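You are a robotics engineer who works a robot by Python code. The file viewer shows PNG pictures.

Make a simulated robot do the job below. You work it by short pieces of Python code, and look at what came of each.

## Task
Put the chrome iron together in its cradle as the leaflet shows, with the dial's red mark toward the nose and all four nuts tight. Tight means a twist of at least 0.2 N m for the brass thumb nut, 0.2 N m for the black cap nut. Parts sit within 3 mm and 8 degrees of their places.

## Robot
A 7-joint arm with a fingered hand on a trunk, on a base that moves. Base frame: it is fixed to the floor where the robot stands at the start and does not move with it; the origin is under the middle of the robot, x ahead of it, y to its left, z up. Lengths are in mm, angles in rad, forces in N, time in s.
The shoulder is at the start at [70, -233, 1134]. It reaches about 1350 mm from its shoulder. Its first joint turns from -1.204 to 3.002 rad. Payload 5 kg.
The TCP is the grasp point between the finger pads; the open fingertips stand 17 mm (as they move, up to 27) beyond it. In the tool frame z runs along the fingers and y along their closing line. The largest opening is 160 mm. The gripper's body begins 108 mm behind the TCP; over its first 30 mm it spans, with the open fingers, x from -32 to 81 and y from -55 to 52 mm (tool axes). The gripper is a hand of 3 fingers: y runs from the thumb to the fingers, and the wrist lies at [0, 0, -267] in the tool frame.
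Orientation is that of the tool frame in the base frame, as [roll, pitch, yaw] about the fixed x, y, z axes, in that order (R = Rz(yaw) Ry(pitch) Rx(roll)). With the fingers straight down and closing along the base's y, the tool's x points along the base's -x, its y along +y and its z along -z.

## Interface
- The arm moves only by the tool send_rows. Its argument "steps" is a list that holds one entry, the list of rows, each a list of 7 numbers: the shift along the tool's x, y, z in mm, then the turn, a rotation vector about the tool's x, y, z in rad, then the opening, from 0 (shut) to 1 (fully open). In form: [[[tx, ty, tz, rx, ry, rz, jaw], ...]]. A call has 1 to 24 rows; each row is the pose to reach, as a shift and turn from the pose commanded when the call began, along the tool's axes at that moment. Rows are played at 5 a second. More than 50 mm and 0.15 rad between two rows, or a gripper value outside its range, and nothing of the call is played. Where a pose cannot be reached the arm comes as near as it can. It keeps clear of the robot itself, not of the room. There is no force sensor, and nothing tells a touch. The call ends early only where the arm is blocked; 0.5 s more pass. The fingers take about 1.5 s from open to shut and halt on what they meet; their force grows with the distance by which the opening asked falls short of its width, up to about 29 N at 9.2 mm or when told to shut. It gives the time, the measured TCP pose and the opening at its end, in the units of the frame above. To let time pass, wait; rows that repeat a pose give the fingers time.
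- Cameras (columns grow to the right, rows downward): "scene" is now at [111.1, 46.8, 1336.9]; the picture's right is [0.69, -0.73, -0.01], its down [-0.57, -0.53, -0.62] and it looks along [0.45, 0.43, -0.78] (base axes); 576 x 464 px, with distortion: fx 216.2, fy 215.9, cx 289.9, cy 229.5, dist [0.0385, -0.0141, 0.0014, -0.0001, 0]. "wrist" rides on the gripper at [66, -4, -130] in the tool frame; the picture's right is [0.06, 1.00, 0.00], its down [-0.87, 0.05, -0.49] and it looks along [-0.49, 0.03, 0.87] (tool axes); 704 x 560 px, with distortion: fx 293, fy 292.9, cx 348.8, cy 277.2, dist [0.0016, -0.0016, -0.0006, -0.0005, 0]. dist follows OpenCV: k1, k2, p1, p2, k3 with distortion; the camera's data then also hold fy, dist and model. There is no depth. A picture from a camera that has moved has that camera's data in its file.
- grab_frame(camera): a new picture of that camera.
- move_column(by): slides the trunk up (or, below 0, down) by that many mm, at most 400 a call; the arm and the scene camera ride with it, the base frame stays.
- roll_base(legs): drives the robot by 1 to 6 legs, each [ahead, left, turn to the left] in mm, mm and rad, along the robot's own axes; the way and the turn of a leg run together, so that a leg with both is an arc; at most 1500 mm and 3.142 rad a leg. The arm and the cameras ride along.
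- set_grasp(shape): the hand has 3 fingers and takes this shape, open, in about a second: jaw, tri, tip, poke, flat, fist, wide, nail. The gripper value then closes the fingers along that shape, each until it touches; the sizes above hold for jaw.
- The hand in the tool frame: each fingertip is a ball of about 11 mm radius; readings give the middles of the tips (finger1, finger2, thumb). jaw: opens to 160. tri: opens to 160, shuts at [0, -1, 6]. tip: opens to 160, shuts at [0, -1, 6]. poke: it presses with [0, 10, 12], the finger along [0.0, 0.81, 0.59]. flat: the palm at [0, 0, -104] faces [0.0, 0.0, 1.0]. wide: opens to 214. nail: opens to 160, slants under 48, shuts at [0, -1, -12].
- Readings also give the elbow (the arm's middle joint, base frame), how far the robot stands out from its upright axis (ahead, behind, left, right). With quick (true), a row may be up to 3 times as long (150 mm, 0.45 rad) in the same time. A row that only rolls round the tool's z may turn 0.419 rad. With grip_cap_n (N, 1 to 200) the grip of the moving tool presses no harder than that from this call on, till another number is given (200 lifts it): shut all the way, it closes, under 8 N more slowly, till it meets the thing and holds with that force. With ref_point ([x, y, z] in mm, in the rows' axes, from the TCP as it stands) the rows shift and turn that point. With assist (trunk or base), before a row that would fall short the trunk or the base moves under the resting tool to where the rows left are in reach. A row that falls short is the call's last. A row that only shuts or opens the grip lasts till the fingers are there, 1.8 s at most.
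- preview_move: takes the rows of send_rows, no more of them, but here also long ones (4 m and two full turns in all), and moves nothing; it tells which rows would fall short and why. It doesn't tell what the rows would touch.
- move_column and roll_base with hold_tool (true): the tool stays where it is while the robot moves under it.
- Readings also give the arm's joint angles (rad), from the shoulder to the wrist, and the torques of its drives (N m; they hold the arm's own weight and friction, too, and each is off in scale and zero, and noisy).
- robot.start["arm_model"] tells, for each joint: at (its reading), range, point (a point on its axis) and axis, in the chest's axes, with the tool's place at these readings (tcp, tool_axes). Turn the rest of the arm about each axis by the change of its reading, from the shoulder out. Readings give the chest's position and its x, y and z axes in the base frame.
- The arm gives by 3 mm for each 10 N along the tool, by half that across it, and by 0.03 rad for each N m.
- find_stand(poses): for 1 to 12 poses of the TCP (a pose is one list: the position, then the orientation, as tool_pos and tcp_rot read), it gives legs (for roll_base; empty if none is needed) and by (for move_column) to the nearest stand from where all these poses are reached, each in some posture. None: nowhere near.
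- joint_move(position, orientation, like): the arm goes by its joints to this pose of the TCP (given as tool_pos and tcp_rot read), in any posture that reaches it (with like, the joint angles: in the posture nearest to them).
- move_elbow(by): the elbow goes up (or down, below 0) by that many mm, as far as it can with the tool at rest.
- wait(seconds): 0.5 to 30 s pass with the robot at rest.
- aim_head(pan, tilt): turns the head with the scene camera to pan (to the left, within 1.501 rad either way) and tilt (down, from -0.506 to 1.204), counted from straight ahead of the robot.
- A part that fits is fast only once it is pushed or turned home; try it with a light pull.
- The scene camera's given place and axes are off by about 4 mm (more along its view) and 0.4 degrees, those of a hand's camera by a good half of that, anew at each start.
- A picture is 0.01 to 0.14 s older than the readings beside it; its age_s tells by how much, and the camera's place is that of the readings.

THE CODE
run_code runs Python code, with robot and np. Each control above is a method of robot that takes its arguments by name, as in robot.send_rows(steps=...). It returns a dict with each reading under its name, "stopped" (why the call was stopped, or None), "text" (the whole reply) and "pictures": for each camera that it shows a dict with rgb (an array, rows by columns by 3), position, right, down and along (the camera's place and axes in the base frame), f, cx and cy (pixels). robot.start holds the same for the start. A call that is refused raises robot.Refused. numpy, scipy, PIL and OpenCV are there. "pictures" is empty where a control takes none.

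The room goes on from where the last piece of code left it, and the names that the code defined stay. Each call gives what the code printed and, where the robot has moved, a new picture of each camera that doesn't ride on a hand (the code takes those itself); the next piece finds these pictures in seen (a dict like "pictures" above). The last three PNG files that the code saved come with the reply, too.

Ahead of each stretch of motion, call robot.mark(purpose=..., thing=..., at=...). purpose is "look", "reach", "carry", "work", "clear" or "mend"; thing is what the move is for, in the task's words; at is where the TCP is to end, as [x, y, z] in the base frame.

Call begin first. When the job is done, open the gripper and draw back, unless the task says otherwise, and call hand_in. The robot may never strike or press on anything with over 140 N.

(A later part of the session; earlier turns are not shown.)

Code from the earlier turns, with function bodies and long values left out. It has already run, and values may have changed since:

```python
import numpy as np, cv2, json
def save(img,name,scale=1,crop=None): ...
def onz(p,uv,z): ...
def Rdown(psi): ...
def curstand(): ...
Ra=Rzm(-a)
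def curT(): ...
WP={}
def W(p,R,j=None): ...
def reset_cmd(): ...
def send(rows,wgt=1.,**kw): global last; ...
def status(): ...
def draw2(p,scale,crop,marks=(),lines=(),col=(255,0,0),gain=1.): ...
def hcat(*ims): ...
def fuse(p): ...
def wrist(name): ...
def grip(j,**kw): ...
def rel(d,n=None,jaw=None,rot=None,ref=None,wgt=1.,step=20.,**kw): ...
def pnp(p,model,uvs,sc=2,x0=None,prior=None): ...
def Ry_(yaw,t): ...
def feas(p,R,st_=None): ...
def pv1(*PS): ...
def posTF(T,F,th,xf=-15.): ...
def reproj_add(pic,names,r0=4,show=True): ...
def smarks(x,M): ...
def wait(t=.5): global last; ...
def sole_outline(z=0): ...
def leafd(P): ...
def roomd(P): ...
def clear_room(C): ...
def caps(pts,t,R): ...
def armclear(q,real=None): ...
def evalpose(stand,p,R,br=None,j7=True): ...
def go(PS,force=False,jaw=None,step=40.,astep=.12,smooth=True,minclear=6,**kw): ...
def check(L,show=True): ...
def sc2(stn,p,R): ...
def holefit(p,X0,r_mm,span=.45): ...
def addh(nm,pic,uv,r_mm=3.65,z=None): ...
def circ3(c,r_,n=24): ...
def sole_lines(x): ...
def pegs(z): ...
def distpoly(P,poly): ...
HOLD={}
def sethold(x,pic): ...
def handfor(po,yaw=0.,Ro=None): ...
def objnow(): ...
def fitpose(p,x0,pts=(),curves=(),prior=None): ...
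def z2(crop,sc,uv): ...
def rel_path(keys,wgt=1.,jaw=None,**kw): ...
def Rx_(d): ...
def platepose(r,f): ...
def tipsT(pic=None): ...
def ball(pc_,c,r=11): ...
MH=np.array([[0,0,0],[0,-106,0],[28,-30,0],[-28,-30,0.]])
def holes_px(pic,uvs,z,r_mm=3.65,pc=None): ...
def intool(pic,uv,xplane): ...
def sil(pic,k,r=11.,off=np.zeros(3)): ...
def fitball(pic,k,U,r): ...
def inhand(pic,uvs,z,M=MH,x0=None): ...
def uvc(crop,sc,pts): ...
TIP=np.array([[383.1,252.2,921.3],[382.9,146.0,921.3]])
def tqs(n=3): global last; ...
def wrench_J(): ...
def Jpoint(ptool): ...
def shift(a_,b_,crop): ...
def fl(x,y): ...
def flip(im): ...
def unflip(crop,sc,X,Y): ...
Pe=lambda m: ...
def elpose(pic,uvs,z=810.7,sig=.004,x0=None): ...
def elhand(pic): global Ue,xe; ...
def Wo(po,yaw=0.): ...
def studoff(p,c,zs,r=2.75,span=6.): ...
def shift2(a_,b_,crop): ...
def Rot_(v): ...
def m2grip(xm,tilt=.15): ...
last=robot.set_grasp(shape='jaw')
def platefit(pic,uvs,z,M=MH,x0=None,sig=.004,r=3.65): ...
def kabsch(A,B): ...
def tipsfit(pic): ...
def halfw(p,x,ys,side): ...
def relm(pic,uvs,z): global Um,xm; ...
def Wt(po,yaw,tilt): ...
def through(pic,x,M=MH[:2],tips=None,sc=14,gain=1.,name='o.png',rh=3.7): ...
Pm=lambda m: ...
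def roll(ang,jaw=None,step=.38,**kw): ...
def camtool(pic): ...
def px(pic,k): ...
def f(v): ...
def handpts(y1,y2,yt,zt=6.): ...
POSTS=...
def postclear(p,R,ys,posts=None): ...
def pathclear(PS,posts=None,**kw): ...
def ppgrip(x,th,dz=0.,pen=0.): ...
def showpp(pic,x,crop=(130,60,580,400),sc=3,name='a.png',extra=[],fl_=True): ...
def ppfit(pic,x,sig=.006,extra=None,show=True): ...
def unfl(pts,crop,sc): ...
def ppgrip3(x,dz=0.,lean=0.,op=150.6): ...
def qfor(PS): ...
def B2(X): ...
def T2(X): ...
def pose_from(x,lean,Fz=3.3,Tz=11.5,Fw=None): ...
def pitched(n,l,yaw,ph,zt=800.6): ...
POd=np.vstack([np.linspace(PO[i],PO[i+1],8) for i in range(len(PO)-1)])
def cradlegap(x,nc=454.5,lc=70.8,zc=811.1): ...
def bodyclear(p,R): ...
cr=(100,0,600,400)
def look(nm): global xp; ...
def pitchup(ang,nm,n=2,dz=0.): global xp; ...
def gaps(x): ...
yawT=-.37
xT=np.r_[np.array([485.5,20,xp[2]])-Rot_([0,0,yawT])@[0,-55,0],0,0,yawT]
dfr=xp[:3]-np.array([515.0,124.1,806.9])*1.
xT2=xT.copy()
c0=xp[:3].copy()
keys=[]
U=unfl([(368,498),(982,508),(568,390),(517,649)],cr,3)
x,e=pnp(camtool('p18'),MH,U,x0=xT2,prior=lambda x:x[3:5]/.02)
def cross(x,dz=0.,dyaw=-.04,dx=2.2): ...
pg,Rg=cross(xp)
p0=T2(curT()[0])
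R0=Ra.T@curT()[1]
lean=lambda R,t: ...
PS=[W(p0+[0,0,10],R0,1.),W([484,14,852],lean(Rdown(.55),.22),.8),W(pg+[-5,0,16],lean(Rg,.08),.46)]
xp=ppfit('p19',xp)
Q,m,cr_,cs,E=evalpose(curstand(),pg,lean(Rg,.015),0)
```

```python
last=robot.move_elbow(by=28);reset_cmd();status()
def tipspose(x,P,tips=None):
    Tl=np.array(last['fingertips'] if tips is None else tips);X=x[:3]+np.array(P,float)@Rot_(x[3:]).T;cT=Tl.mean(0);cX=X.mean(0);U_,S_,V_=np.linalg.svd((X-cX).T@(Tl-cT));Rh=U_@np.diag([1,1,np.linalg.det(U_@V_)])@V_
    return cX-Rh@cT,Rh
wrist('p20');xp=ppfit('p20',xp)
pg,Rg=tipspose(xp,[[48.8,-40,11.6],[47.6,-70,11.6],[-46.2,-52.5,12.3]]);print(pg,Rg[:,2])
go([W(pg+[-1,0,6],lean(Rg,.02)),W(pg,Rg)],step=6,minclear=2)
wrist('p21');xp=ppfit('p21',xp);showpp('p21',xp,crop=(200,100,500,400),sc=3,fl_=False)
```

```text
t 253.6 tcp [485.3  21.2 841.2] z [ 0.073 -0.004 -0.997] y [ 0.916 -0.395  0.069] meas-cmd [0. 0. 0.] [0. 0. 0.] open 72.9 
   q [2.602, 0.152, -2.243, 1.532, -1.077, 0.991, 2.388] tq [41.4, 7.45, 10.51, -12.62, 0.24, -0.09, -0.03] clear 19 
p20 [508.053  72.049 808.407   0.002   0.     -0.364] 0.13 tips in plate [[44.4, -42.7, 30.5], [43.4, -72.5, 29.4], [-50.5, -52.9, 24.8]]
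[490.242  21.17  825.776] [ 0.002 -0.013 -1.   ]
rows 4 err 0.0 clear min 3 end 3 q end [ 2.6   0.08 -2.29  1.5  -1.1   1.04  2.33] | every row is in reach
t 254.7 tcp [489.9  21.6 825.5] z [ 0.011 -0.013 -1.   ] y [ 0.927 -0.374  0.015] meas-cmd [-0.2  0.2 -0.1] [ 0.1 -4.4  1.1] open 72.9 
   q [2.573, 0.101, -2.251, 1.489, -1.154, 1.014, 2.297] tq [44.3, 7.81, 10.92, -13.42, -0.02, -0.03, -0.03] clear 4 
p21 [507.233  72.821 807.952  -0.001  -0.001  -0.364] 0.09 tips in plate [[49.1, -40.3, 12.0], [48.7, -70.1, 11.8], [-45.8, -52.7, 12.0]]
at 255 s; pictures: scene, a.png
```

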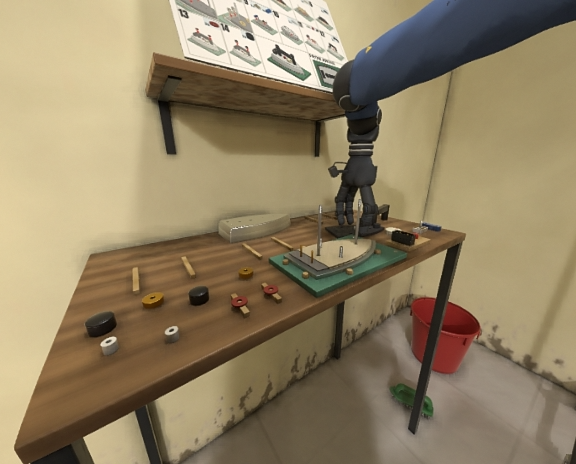

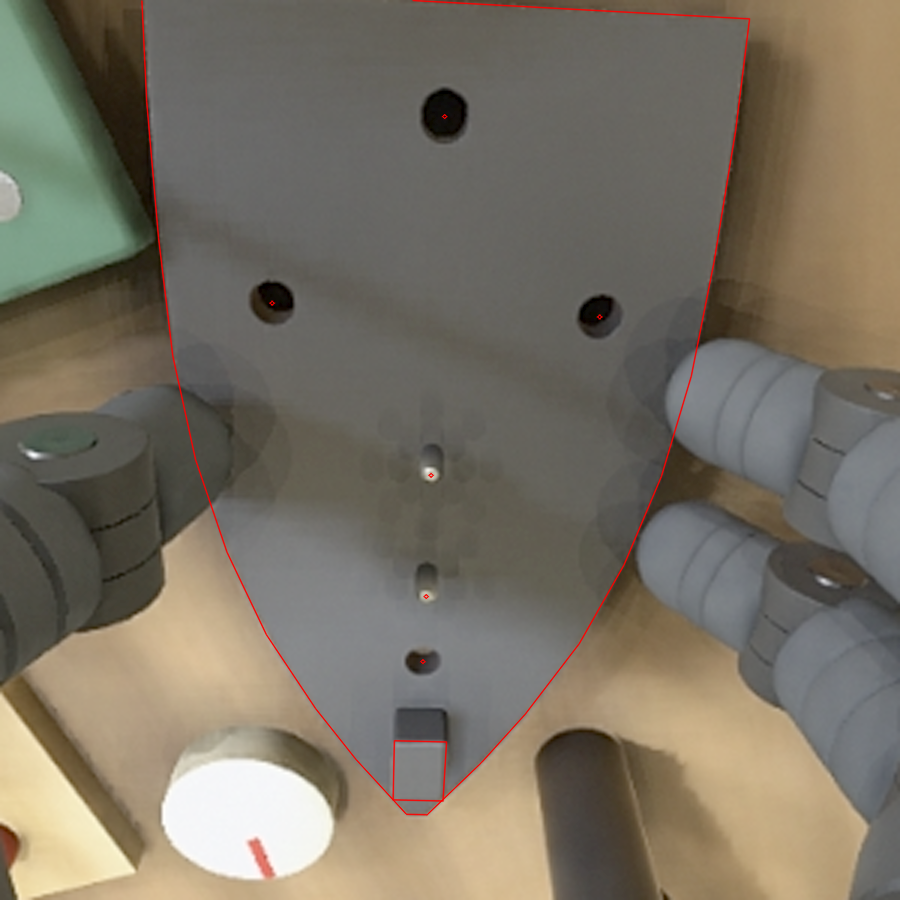

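```python
rel_path([([0,0,-2.1],)],wgt=.3)
grip(0,grip_cap_n=6);wait(.5);look('p22')
grip(0,grip_cap_n=14);look('p23');showpp('p23',xp,crop=(200,100,500,400),sc=3,fl_=False)
```

```text
t 255.2 tcp [489.7  21.9 823.8] z [ 0.009 -0.009 -1.   ] y [ 0.928 -0.373  0.012] meas-cmd [-0.4  0.6  0.2] [ 3.8 -2.6  2.9] open 72.5 
   q [2.571, 0.103, -2.25, 1.492, -1.152, 1.009, 2.3] tq [42.69, 7.58, 9.73, -13.23, -0.09, -0.13, -0.12] clear 5 
opening 62.1 tips [[15.0, 42.9, 7.3], [-15.2, 41.7, 7.3], [0.2, -43.0, 4.8]]
256.6 opening 62.8 tips [[15.0, 43.1, 6.1], [-15.6, 41.1, 5.8], [0.2, -43.0, 4.8]] tq [41.96, 7.38, 9.44, -12.32, -0.02, -0.16, -0.14] [490.8  22.6 824.4]
p22 [508.015  73.731 808.134   0.002   0.007  -0.366] 0.04 tips in plate [[45.6, -39.7, 10.9], [43.0, -70.3, 11.4], [-40.8, -52.9, 10.7]]
   tips [[15.0, 43.1, 6.1], [-15.6, 41.1, 5.8], [0.2, -43.0, 4.8]] op 62.8 tq [41.96, 7.38, 9.44, -12.32, -0.02, -0.16, -0.14]
opening 62.4 tips [[15.0, 43.1, 6.1], [-15.6, 41.1, 5.8], [0.2, -43.0, 4.8]]
p23 [508.042  73.759 808.256   0.002   0.005  -0.367] 0.06 tips in plate [[45.6, -39.7, 10.8], [43.0, -70.3, 11.2], [-40.8, -53.0, 10.7]]
   tips [[15.0, 43.1, 6.1], [-15.6, 41.1, 5.8], [0.2, -43.0, 4.8]] op 62.4 tq [41.72, 8.47, 10.23, -12.24, 0.02, -0.34, 0.06]
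at 257 s; pictures: scene, a.png
```

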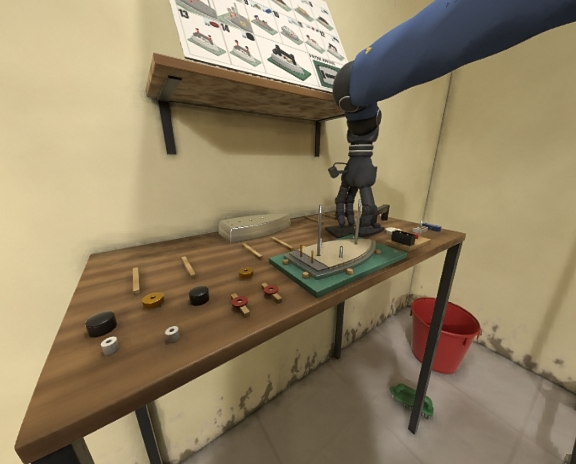

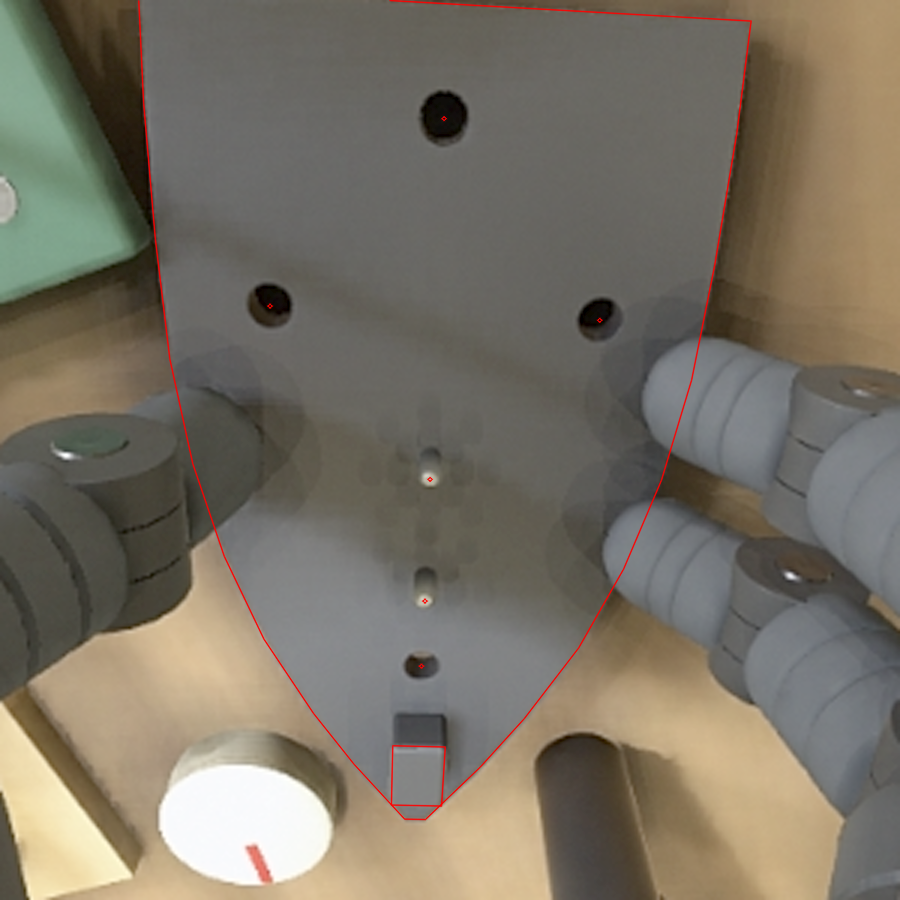

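```python
robot.mark(purpose='carry',thing='black pressure plate',at=B2([385,198,950]).tolist())
sethold(xp,'p23')
rel_path([([0,0,z],[0,-.0025*z,0]) for z in(1,2.5,4.5,6)],grip_cap_n=14)
xp=objnow();wrist('p24');showpp('p24',xp,crop=(200,100,500,400),sc=3,fl_=False);xp=ppfit('p24',xp,sig=.05);print(last['fingertips'])
```

```text
in hand [54.  -3.4 15.8] [-2.23  -2.189 -0.012]
t 258.3 tcp [489.7  22.2 827.1] z [ 0.014 -0.013 -1.   ] y [ 0.928 -0.372  0.018] meas-cmd [-0.6  0.1 -2.6] [-1.5  8.2  1.8] open 62.4 
   q [2.574, 0.106, -2.246, 1.492, -1.155, 1.005, 2.3] tq [47.55, 10.61, 12.53, -15.43, 0.16, -0.19, -0.06] clear 5 
p24 [507.186  73.439 811.02    0.02   -0.015  -0.368] 0.12 tips in plate [[45.6, -39.5, 11.0], [43.2, -70.1, 12.2], [-40.7, -53.1, 12.2]]
[[15.0, 43.1, 6.1], [-15.6, 41.1, 5.8], [0.2, -43.0, 4.8]]
at 258 s; pictures: scene, a.png
```

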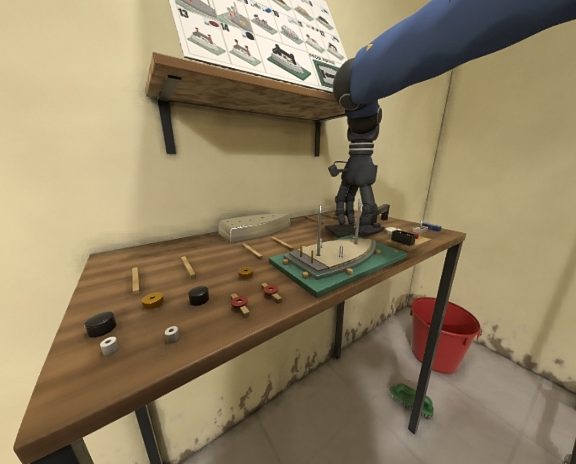

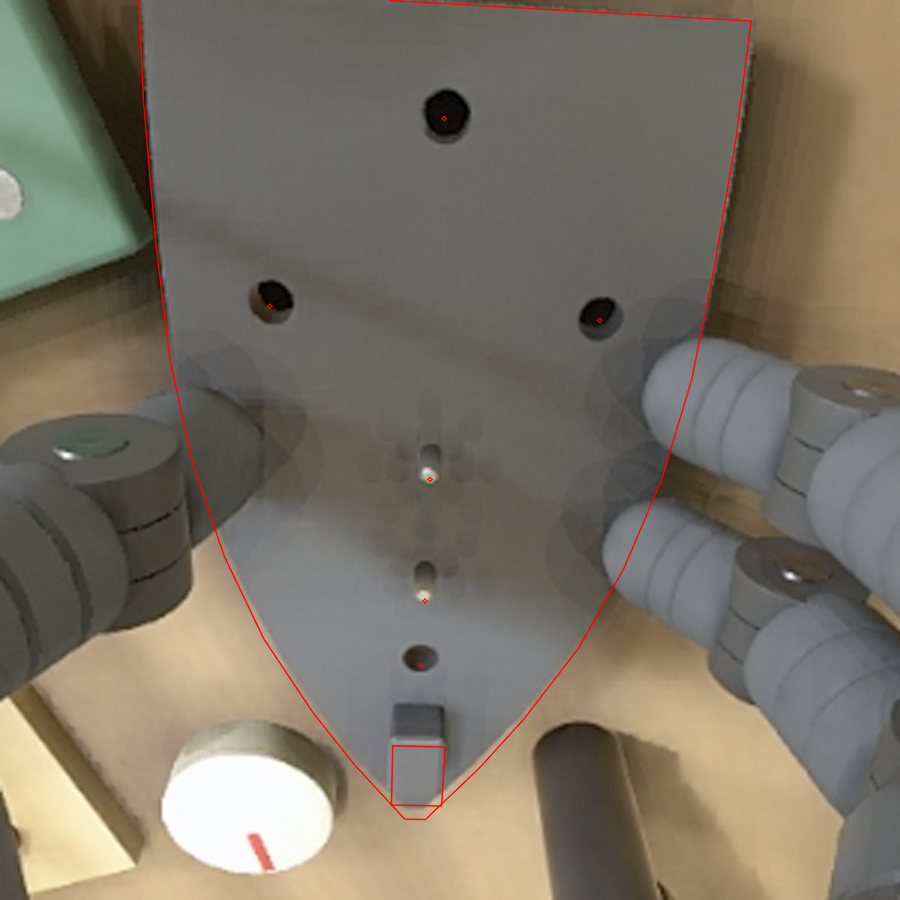

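```python
def shift(k1,k2,box):
    x0,y0,x1,y1=box;A=cv2.cvtColor(WP[k1]['rgb'],cv2.COLOR_RGB2GRAY).astype(np.float32)[y0:y1,x0:x1];B_=cv2.cvtColor(WP[k2]['rgb'],cv2.COLOR_RGB2GRAY).astype(np.float32)[y0:y1,x0:x1]
    Wm=np.eye(2,3,dtype=np.float32)
    try: cv2.findTransformECC(A,B_,Wm,cv2.MOTION_TRANSLATION)
    except Exception as e: return None
    return Wm[:,2].round(2).tolist()
for k1,k2 in(('p22','p23'),('p23','p24'),('p11','p12')):
    print(k1,k2,[shift(k1,k2,b) for b in ((210,238,245,256),(90,270,150,305),(470,222,505,238),(550,262,595,286))] )
print(last['text'])
save(WP['p24']['rgb'],'a.png',2)
```

```text
p22 p23 [[0.3799999952316284, -0.019999999552965164], [0.49000000953674316, -0.07999999821186066], [-0.009999999776482582, 0.009999999776482582], [0.0, 0.019999999552965164]]
p23 p24 [[0.25, -0.0], [0.23999999463558197, -0.03999999910593033], [-0.009999999776482582, 0.07999999821186066], [-0.18000000715255737, -0.20999999344348907]]
p11 p12 [[0.6600000262260437, -0.46000000834465027], [-2.059999942779541, 0.6399999856948853], [0.029999999329447746, -0.9700000286102295], [0.28999999165534973, -0.019999999552965164]]
clock: 258.3
tool_pos: [449.5, 195.5, 827.1]
tcp_rot: [3.124, 0.007, 1.554]
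opening: 62.4
shape: jaw
fingertips: [[15.0, 43.1, 6.1], [-15.6, 41.1, 5.8], [0.2, -43.0, 4.8]]
joint angles: [2.574, 0.106, -2.246, 1.492, -1.155, 1.005, 2.3]
joint torques: [47.55, 10.61, 12.53, -15.43, 0.16, -0.19, -0.06]
elbow: [-14.8, 139.3, 1196.9]
joints allow a turn about the tool's z of: [0.698, -5.585]
trunk travel left (down, up): [-127.0, 813.0]
robot x, y, heading: [-215.0, 564.4, -0.548]
stands out: [841.0, 280.0, 280.0, 357.0]
chest position: [-209.2, 560.5, 737.0]
chest axes: [[0.8543, -0.5197, -0.0045], [0.5197, 0.8543, 0.0017], [0.0029, -0.0038, 1.0]]
head pan, tilt: [0.3, 0.3]
at 258 s; pictures: a.png
```

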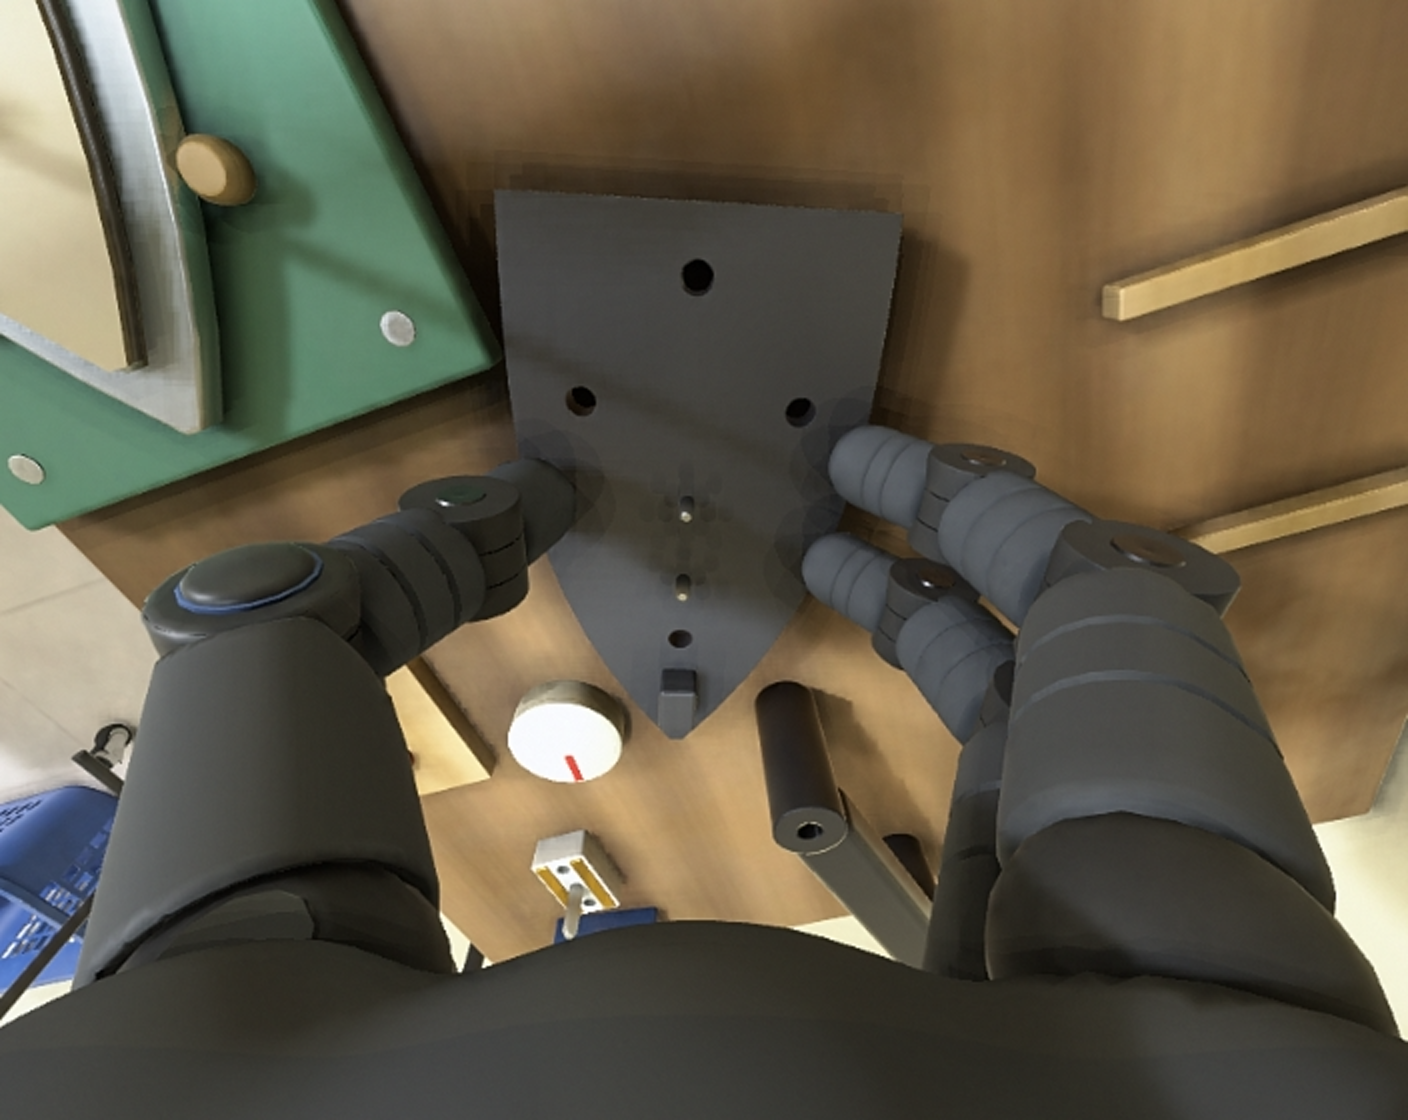

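```python
send([[0,0,0,0,0,0,0.]]*4,wgt=.1,grip_cap_n=28);status();look('p25')
print([shift('p24','p25',b) for b in ((210,238,245,256),(90,270,150,305),(470,222,505,238),(550,262,595,286))])
```

```text
t 259.1 tcp [489.5  22.1 827.1] z [ 0.014 -0.013 -1.   ] y [ 0.928 -0.372  0.018] meas-cmd [-0.7  0.1 -2.6] [-1.5  8.2  1.8] open 62.1 
   q [2.574, 0.106, -2.244, 1.492, -1.154, 1.005, 2.3] tq [49.71, 9.11, 11.8, -16.59, -0.01, -0.16, -0.03] clear 6 
p25 [507.161  73.392 810.823   0.019  -0.016  -0.37 ] 0.11 tips in plate [[45.6, -39.5, 11.1], [43.2, -70.1, 12.3], [-40.7, -53.3, 12.3]]
   tips [[15.0, 43.1, 6.1], [-15.6, 41.1, 5.8], [0.2, -43.0, 4.8]] op 62.1 tq [49.71, 9.11, 11.8, -16.59, -0.01, -0.16, -0.03]
[[0.20999999344348907, 0.019999999552965164], [0.3700000047683716, -0.07000000029802322], [-0.019999999552965164, -0.0], [-0.11999999731779099, 0.029999999329447746]]
at 259 s; pictures: scene
```

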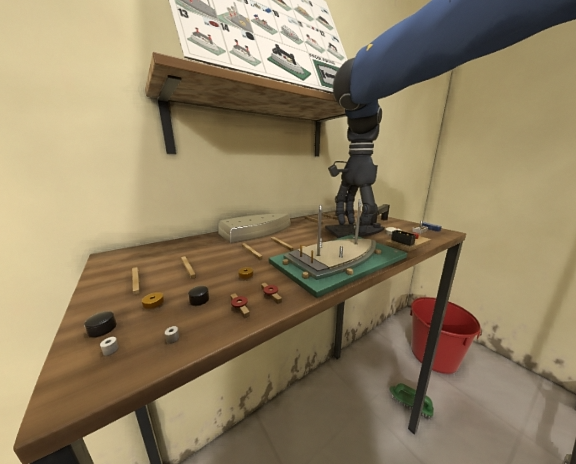

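```python
robot.mark(purpose='mend',thing='black pressure plate',at=B2([488,16,824]).tolist())
ey=Rot_([0,0,-.365])@[0,-1.,0]
rel_path([([0,0,-2.5],[0,.005,0]),([0,0,-4.5],[0,.01,0])],wgt=.3)
grip(.46,grip_cap_n=200)
rel_path([(ey*3+[0,0,.5],),(ey*5.8+[-.3,0,0],)])
wrist('p26');xp=ppfit('p26',np.r_[507.5,73.4,808.1,0,0,-.367]);xp=ppfit('p26',xp);print(last['fingertips'])
```

```text
t 260.0 tcp [489.5  22.7 825.5] z [ 0.004 -0.011 -1.   ] y [ 0.928 -0.373  0.008] meas-cmd [-0.7  0.6  0.3] [0.4 8.  1.7] open 62.1 
   q [2.573, 0.098, -2.253, 1.485, -1.162, 1.018, 2.288] tq [43.39, 9.7, 9.62, -12.91, -0.19, 0.07, 0.05] clear 3 
opening 75.8 tips [[14.8, 46.8, 5.4], [-14.8, 46.5, 5.6], [0.7, -51.9, 4.9]]
t 261.8 tcp [486.   17.4 824.7] z [ 0.012 -0.012 -1.   ] y [ 0.927 -0.374  0.016] meas-cmd [-1.6  0.5 -0.3] [-0.7 -0.5 -0.2] open 74.1 
   q [2.569, 0.108, -2.253, 1.489, -1.159, 1.007, 2.288] tq [44.03, 8.44, 10.5, -13.6, 0.04, -0.25, 0.01] clear 8 
p26 [506.401  74.134 808.565   0.002  -0.     -0.37 ] 0.32 tips in plate [[48.6, -46.2, 11.5], [47.9, -75.8, 11.5], [-47.2, -59.9, 10.3]]
p26 [506.399  74.161 808.607   0.002  -0.     -0.369] 0.32 tips in plate [[48.6, -46.2, 11.4], [47.8, -75.8, 11.4], [-47.2, -59.9, 10.2]]
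[[14.8, 46.8, 5.4], [-14.8, 46.5, 5.6], [-0.3, -48.8, 5.2]]
at 262 s; pictures: scene
```

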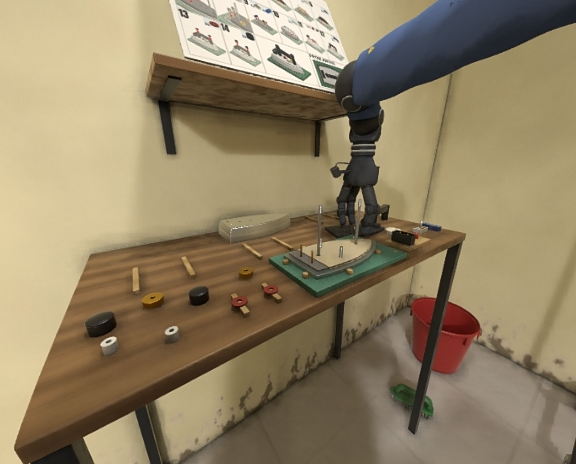

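```python
T=tipsT()[2]
rel_path([([.4,0,-.6],[0,.012,0],T)],wgt=.3)
grip(0,grip_cap_n=6);wait(.5);look('p27')
send([[0,0,0,0,0,0,0.]]*3,wgt=.1,grip_cap_n=28);status();look('p28')
```

```text
t 262.4 tcp [489.5  18.3 823.7] z [ 0.001 -0.011 -1.   ] y [ 0.927 -0.374  0.006] meas-cmd [ 1.3  1.4 -0.2] [ 0.3 -2.1 -0.2] open 74.2 
   q [2.569, 0.094, -2.262, 1.478, -1.166, 1.019, 2.276] tq [44.05, 8.94, 9.66, -13.05, -0.11, -0.13, -0.16] clear 2 
opening 60.3 tips [[15.1, 43.1, 7.6], [-14.8, 39.8, 7.1], [0.1, -42.0, 4.6]]
263.6 opening 60.1 tips [[15.1, 43.2, 5.9], [-14.8, 39.8, 7.1], [-0.1, -42.1, 4.5]] tq [42.93, 7.56, 9.37, -12.65, -0.19, 0.14, -0.17] [487.9  18.1 824.3]
p27 [507.321  74.444 807.807   0.004   0.004  -0.37 ] 0.03 tips in plate [[45.7, -45.1, 11.1], [41.8, -74.9, 10.2], [-39.9, -59.0, 11.6]]
   tips [[15.1, 43.2, 5.9], [-14.8, 39.8, 7.1], [-0.1, -42.1, 4.5]] op 60.1 tq [42.93, 7.56, 9.37, -12.65, -0.19, 0.14, -0.17]
t 264.2 tcp [487.8  18.1 824.3] z [ 0.002 -0.015 -1.   ] y [ 0.927 -0.374  0.008] meas-cmd [-0.3  1.   0.4] [-3.2 -2.2 -0.2] open 60.1 
   q [2.571, 0.096, -2.26, 1.48, -1.166, 1.018, 2.278] tq [41.57, 8.64, 9.52, -12.23, -0.01, -0.01, -0.13] clear 4 
p28 [507.306  74.413 807.827   0.001   0.001  -0.369] 0.14 tips in plate [[45.6, -45.2, 10.8], [41.8, -75.0, 10.0], [-39.9, -59.1, 11.7]]
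   tips [[15.1, 43.2, 5.9], [-14.8, 39.8, 7.1], [-0.1, -42.1, 4.5]] op 60.1 tq [41.57, 8.64, 9.52, -12.23, -0.01, -0.01, -0.13]
at 264 s; pictures: scene
```

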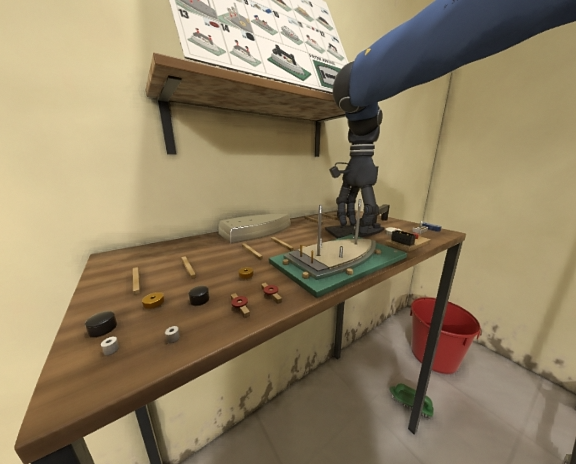

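```python
robot.mark(purpose='carry',thing='black pressure plate',at=B2([385,192,950]).tolist())
sethold(xp,'p28')
rel_path([([0,0,z],[0,-.0022*z,0]) for z in(1.5,4,7,10,13,15)],grip_cap_n=28)
xp=objnow();wrist('p29');showpp('p29',xp,crop=(200,100,500,400),sc=3,fl_=False);xp=ppfit('p29',xp,sig=.05);print(last['fingertips'])
```

```text
in hand [59.8 -3.1 15.7] [-2.226 -2.194  0.006]
t 265.9 tcp [489.1  16.5 838.4] z [ 0.033 -0.014 -0.999] y [ 0.928 -0.371  0.036] meas-cmd [ 0.9 -0.5 -0.5] [-2.2  0.3  2.6] open 60.3 
   q [2.58, 0.117, -2.243, 1.478, -1.164, 1.009, 2.281] tq [48.52, 9.72, 11.67, -16.36, 0.15, -0.33, 0.0] clear 6 
p29 [509.025  73.04  822.661   0.009  -0.036  -0.367] 0.25 tips in plate [[45.6, -45.3, 10.5], [41.8, -75.1, 9.8], [-39.9, -59.3, 12.0]]
[[15.1, 43.2, 5.9], [-14.8, 39.8, 7.1], [-0.1, -42.1, 4.5]]
at 266 s; pictures: scene, a.png
```

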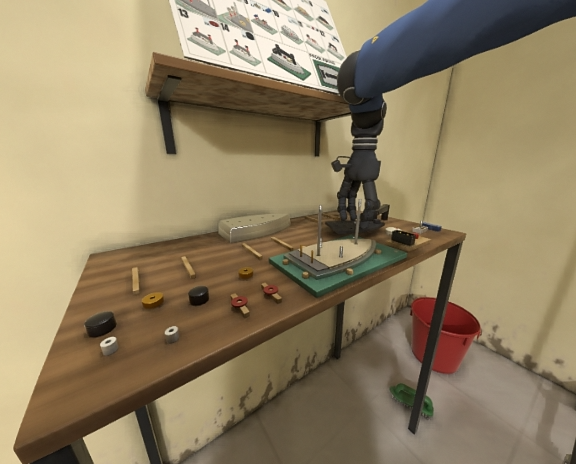

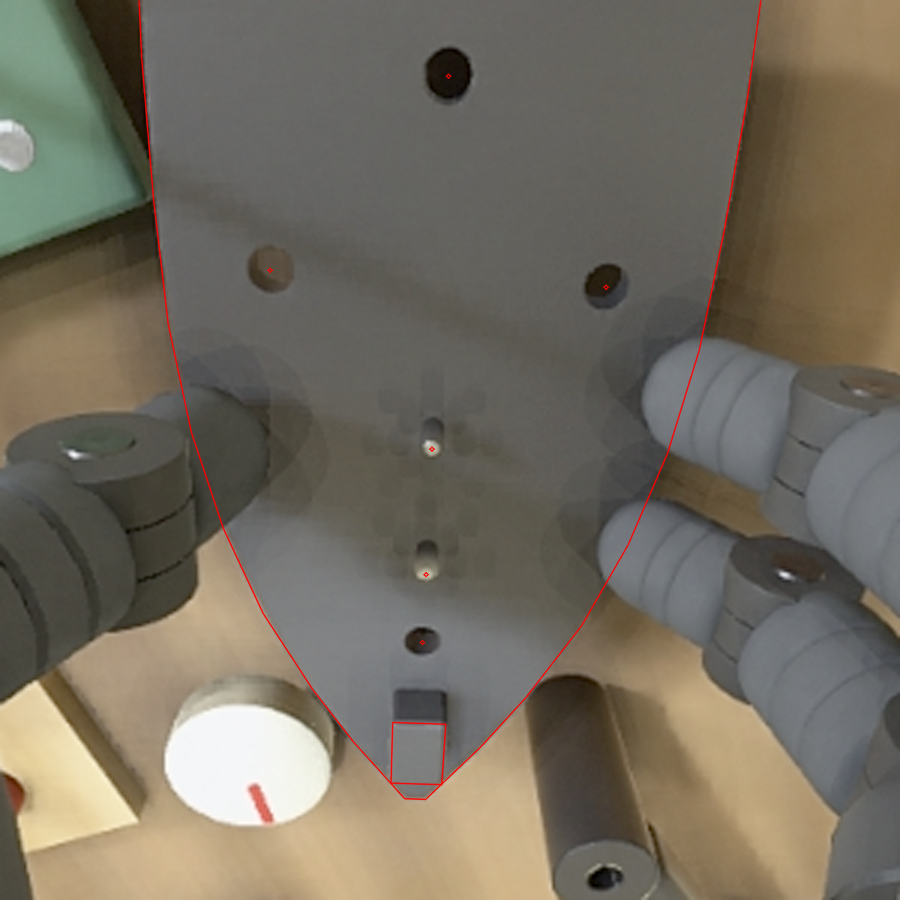

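```python
sethold(xp,'p29')
def Wc(pc_,yaw,roll=0.):
    R=Rot_([0,-roll,0])@Rot_([0,0,yaw]);return W(*handfor(np.array(pc_,float)-R@[0,-55,0],Ro=R))
PS=[Wc([476,30,842],-.33,.03),Wc([462,62,890],-.2,.015),Wc([450,115,932],-.08),Wc([420,170,942],-.02),Wc([383.6,197,936],0.)]
L=pathclear(PS,step=16,jaw=0.)
dm=1e9
for p_,R_,j in L:
    Ro=Ra.T@R_@HOLD['R'];o=T2(p_)+Ra.T@R_@HOLD['p'];X=o+(np.vstack([POd,MH])+[0,0,-7])@Ro.T
    for k,(n,l,z,r) in POSTS.items(): dm=min(dm,np.sqrt(np.maximum(np.hypot(X[:,0]-n,X[:,1]-l)-r,0)**2+np.maximum(X[:,2]-z,0)**2).min())
print(dm)
if dm>6 and go(PS,step=16,jaw=0.,minclear=4,grip_cap_n=28):
    xp=objnow();wrist('p30');print(xp.round(3));through('p30',xp,tips=TIP,gain=1.5,rh=3.6);showpp('p30',xp,crop=(200,60,500,400),sc=3,fl_=False);print(last['fingertips'])
```

```text
in hand [59.9 -3.1 15.6] [-2.227 -2.197  0.016]
{'front': (29.9, 18, 17)}
rows 18 err 0.0 clear min 8 end 84 q end [ 2.88  0.16 -2.12  1.69 -1.19  1.22  2.07] | every row is in reach
7.7000000000000455
rows 18 err 0.0 clear min 8 end 84 q end [ 2.88  0.16 -2.12  1.69 -1.19  1.22  2.07] | every row is in reach
t 270.0 tcp [385.  194.  953.6] z [-0.001 -0.013 -1.   ] y [ 1.    -0.021 -0.001] meas-cmd [-0.1  0.9  0.4] [ 1.6  2.4 -3.7] open 60.4 
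   q [2.875, 0.155, -2.126, 1.696, -1.189, 1.22, 2.077] tq [30.16, 10.86, 8.12, -17.49, -0.24, -0.14, -0.15] clear 84 
[383.144 253.705 937.245   0.004   0.003  -0.007]
crop [329 107 369 143]
crop [320 295 360 331]
[[15.1, 43.2, 5.9], [-14.8, 39.8, 7.1], [-0.1, -42.1, 4.5]]
at 270 s; pictures: scene, o.png, a.png
```

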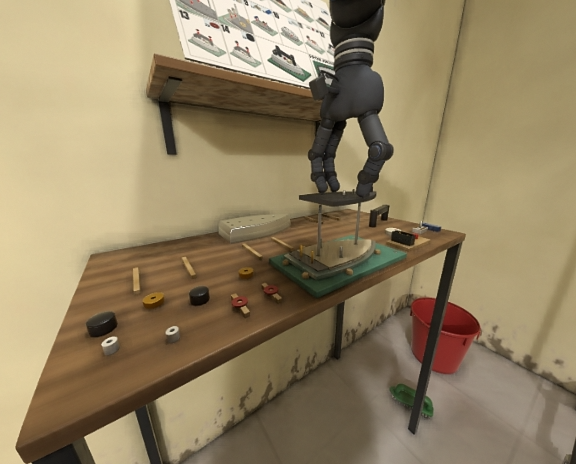

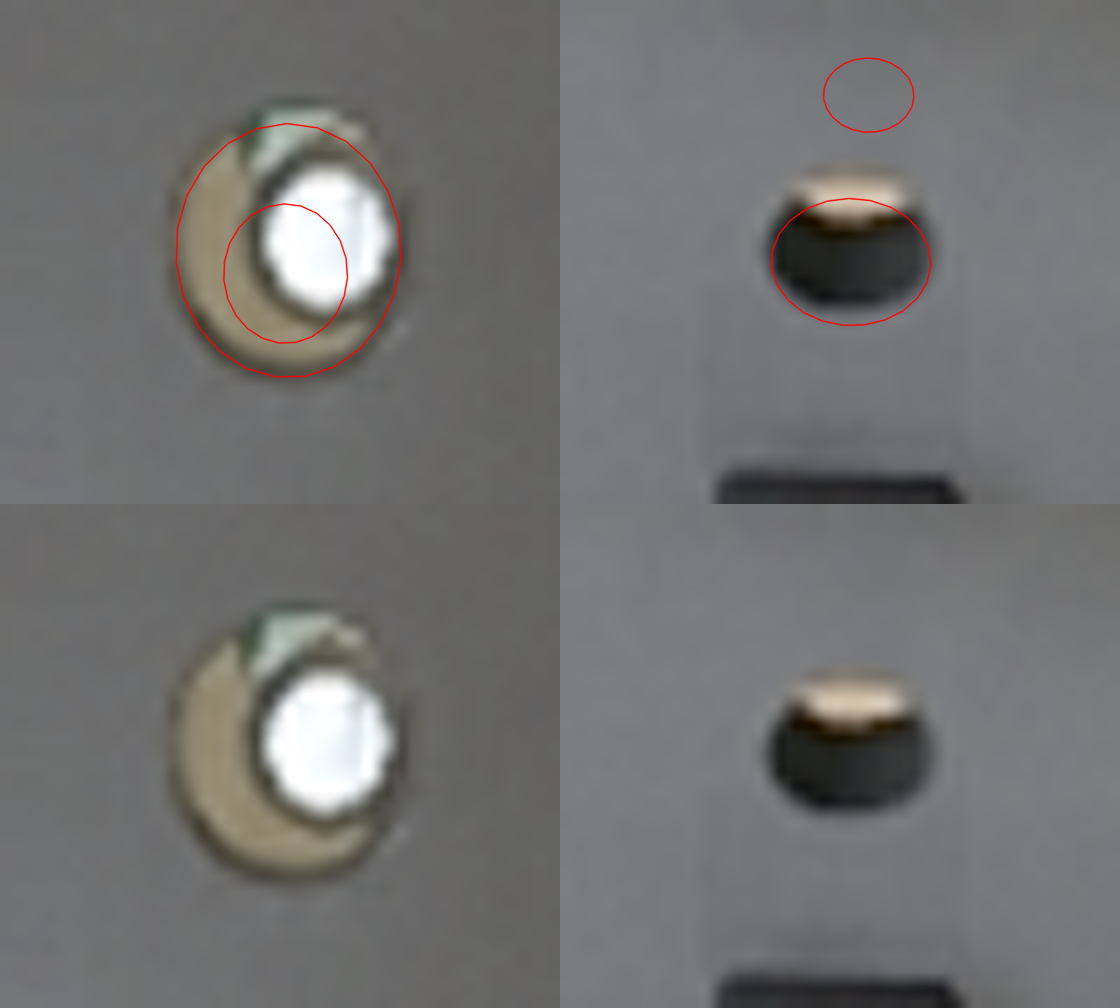

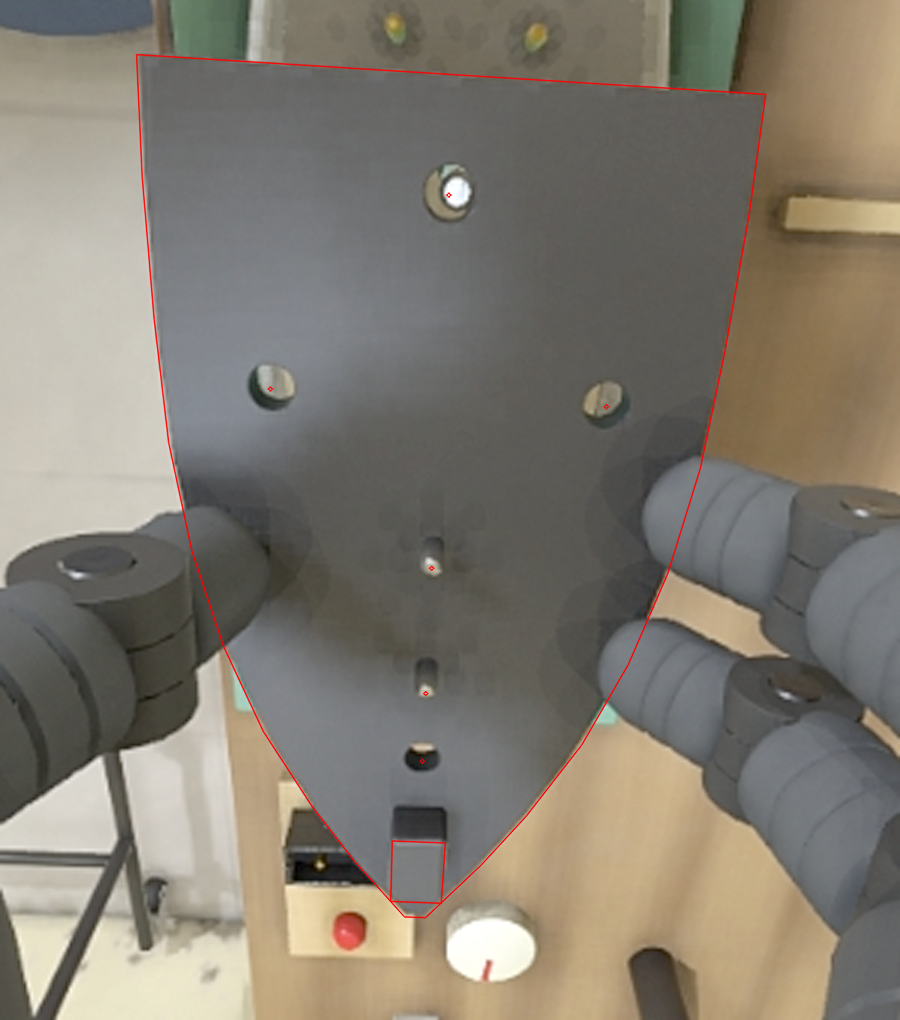

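```python
pc=camtool('p30')
def p14(c0,u): return ((np.array(u)+.5)/14+c0)*2-.5
def p3(u): return ((np.array(u)+.5)/3+[200,60])*2-.5
U=np.array([p14((329,107),(289,241)),p14((320,295),(291,240)),p3((606,403)),p3((272,386)),p3((137,53)),p3((764,92))])
M=np.vstack([MH,[[-44.2,15,0],[44.2,15,0]]])
x,e=pnp(pc,M[:4],U[:4],x0=xp,prior=lambda x:(x[3:5]-xp[3:5])/.1);print(x.round(3),e,((tipsT('p30')-x[:3])@Rot_(x[3:])).round(1).tolist())
tip=T2(onz(pc,(p14((329,107),(326,238))+.5)/2-.5,921.3));print('tip',tip.round(2))
def redc(pic,guess,r=9):
    im=WP[pic]['rgb'].astype(float);u=np.round(guess).astype(int);s_=im[u[1]-r:u[1]+r+1,u[0]-r:u[0]+r+1];w=np.clip((s_[...,0]-s_[...,1])/(s_[...,0]+1)-.35,0,.2);yy,xx=np.mgrid[-r:r+1,-r:r+1];return u+[(w*xx).sum()/w.sum(),(w*yy).sum()/w.sum()]
for pic,g,tp_ in(('p30',np.array([349,930])/3+[200,60],tip),('m17',np.array([635,770])/2,np.array([384.3,251.3])),('m19',np.array([633,791])/2,np.array([384.3,251.3]))):
    uv=redc(pic,g);X=T2(onz(camtool(pic),uv,830));print(pic,X.round(1),'bearing',round(np.arctan2(X[0]-tp_[0],tp_[1]-X[1]),4))
```

```text
[383.224 253.936 936.296   0.007   0.003  -0.007] 0.18467734002967973 [[45.5, -45.5, 11.7], [41.7, -75.3, 11.1], [-40.0, -59.4, 13.1]]
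tip [384.49 253.38 921.3 ]
p30 [354.7 -23.2 830. ] bearing -0.1073
m17 [355.7 -23.1 830. ] bearing -0.1038
m19 [355.1 -21.4 830. ] bearing -0.1065
at 270 s; pictures: none, as the robot has not moved
```

```python
sethold(x,'p30')
rel_path([([1.4,-.55,-z],) for z in(3,8,14,23)],grip_cap_n=28)
xp=objnow();wrist('p31');print(xp.round(3));through('p31',xp,tips=TIP,gain=1.5,rh=3.6);showpp('p31',xp,crop=(200,60,500,400),sc=3,fl_=False);print(last['fingertips'])
```

```text
in hand [60.2 -3.  16.5] [-2.225 -2.194  0.02 ]
t 271.2 tcp [386.4 191.9 928.9] z [-0.005 -0.015 -1.   ] y [ 1.    -0.02  -0.005] meas-cmd [-0.1 -0.5 -1.1] [-0.1  6.3 -2.7] open 60.4 
   q [2.84, 0.178, -2.094, 1.737, -1.168, 1.171, 2.135] tq [32.39, 10.66, 9.77, -18.14, 0.07, -0.07, -0.16] clear 92 
[384.466 251.88  911.488   0.006   0.007  -0.006]
crop [329 106 369 142]
crop [320 294 360 330]
[[15.1, 43.2, 5.9], [-14.8, 39.8, 7.1], [-0.1, -42.1, 4.5]]
at 271 s; pictures: scene, o.png, a.png
```

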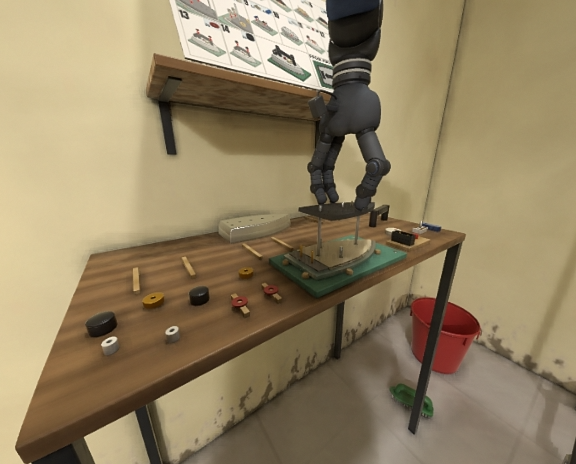

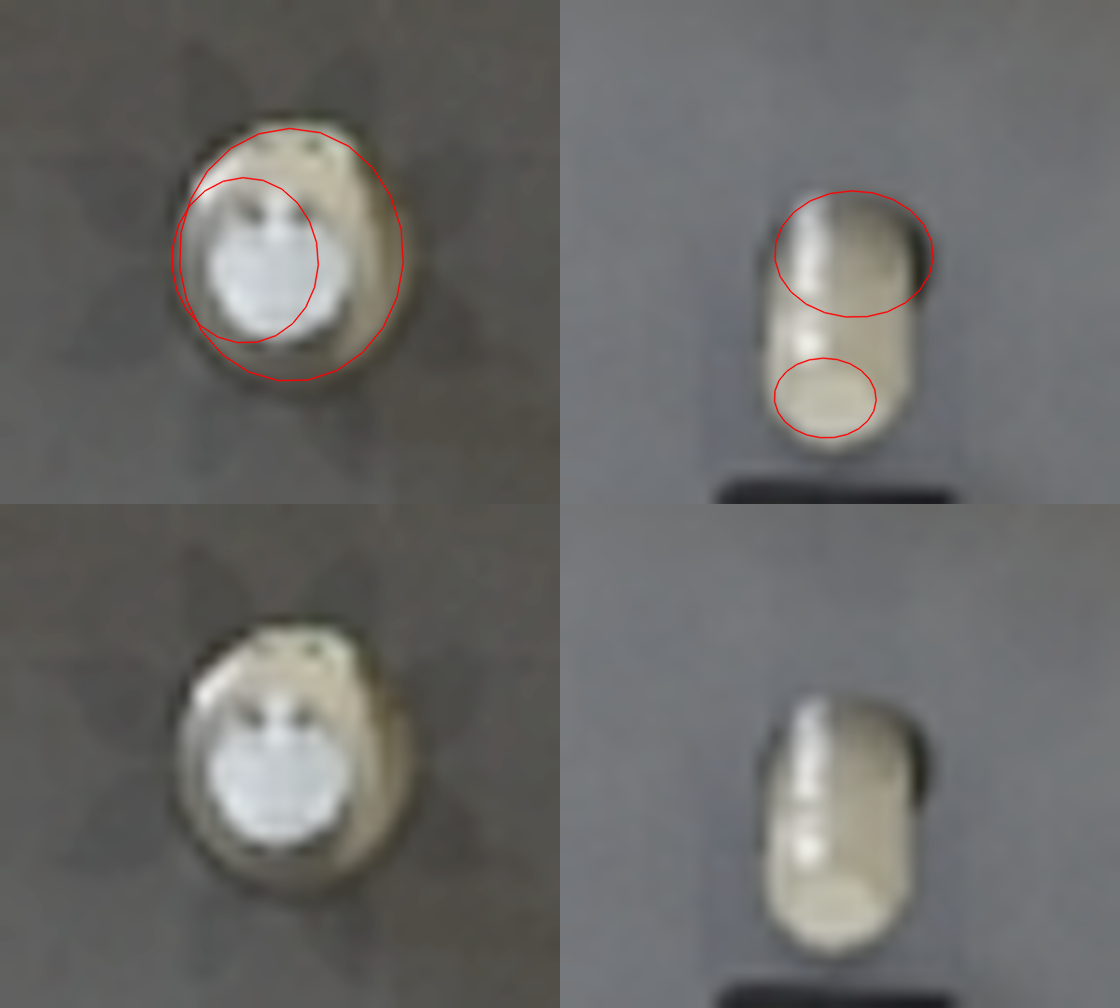

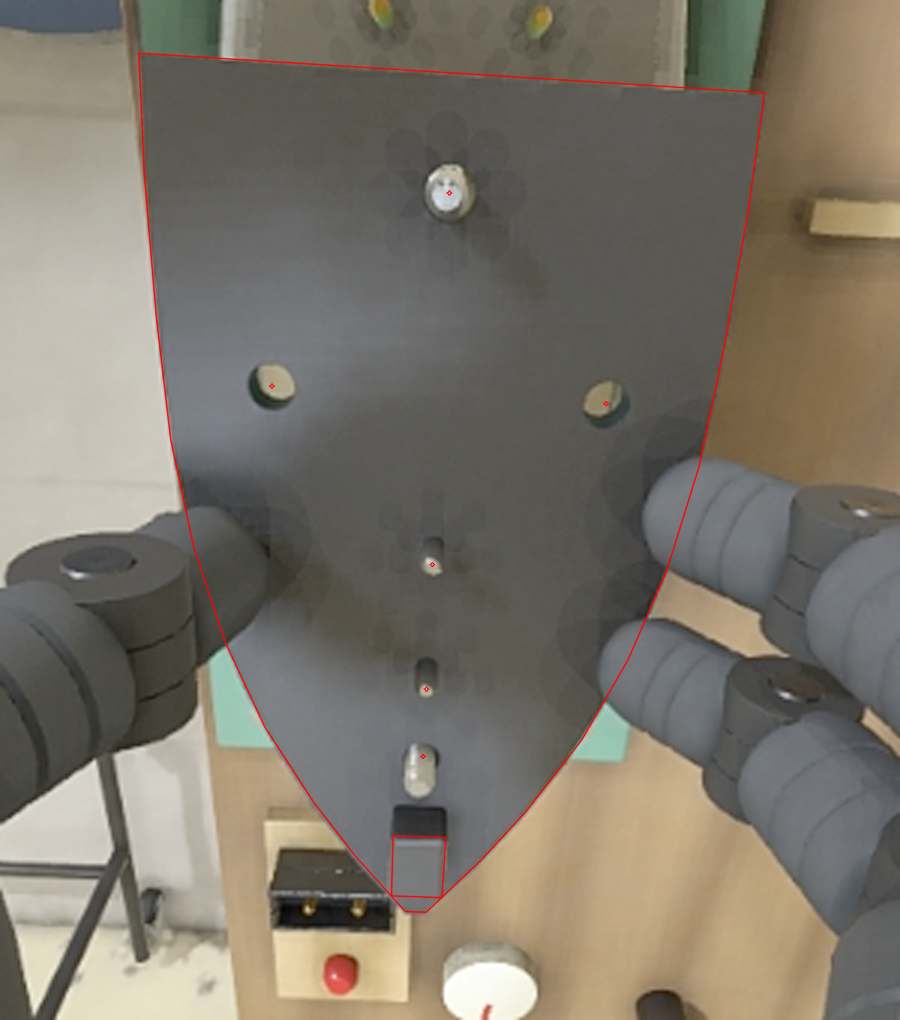

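```python
rel_path([([-.3-.6*z/80,0,-z],) for z in(8,22,38,51,60,68,75,79.5)],grip_cap_n=28)
xp=objnow();wrist('p32');print(xp.round(3),last['fingertips']);showpp('p32',xp,crop=(200,60,500,400),sc=3,fl_=False)
```

```text
t 273.1 tcp [386.3 193.  851.8] z [ 0.    -0.015 -1.   ] y [ 1.    -0.019  0.001] meas-cmd [0.6 0.5 1.1] [-0.5  0.8 -1.2] open 60.4 
   q [2.695, 0.251, -1.967, 1.868, -1.173, 0.997, 2.274] tq [34.37, 7.09, 11.31, -14.26, -0.02, 0.2, -0.06] clear 95 
[384.381 252.989 834.373   0.005   0.002  -0.005] [[15.0, 43.1, 7.2], [-14.8, 39.8, 7.1], [-0.1, -42.1, 4.5]]
at 273 s; pictures: scene, a.png
```

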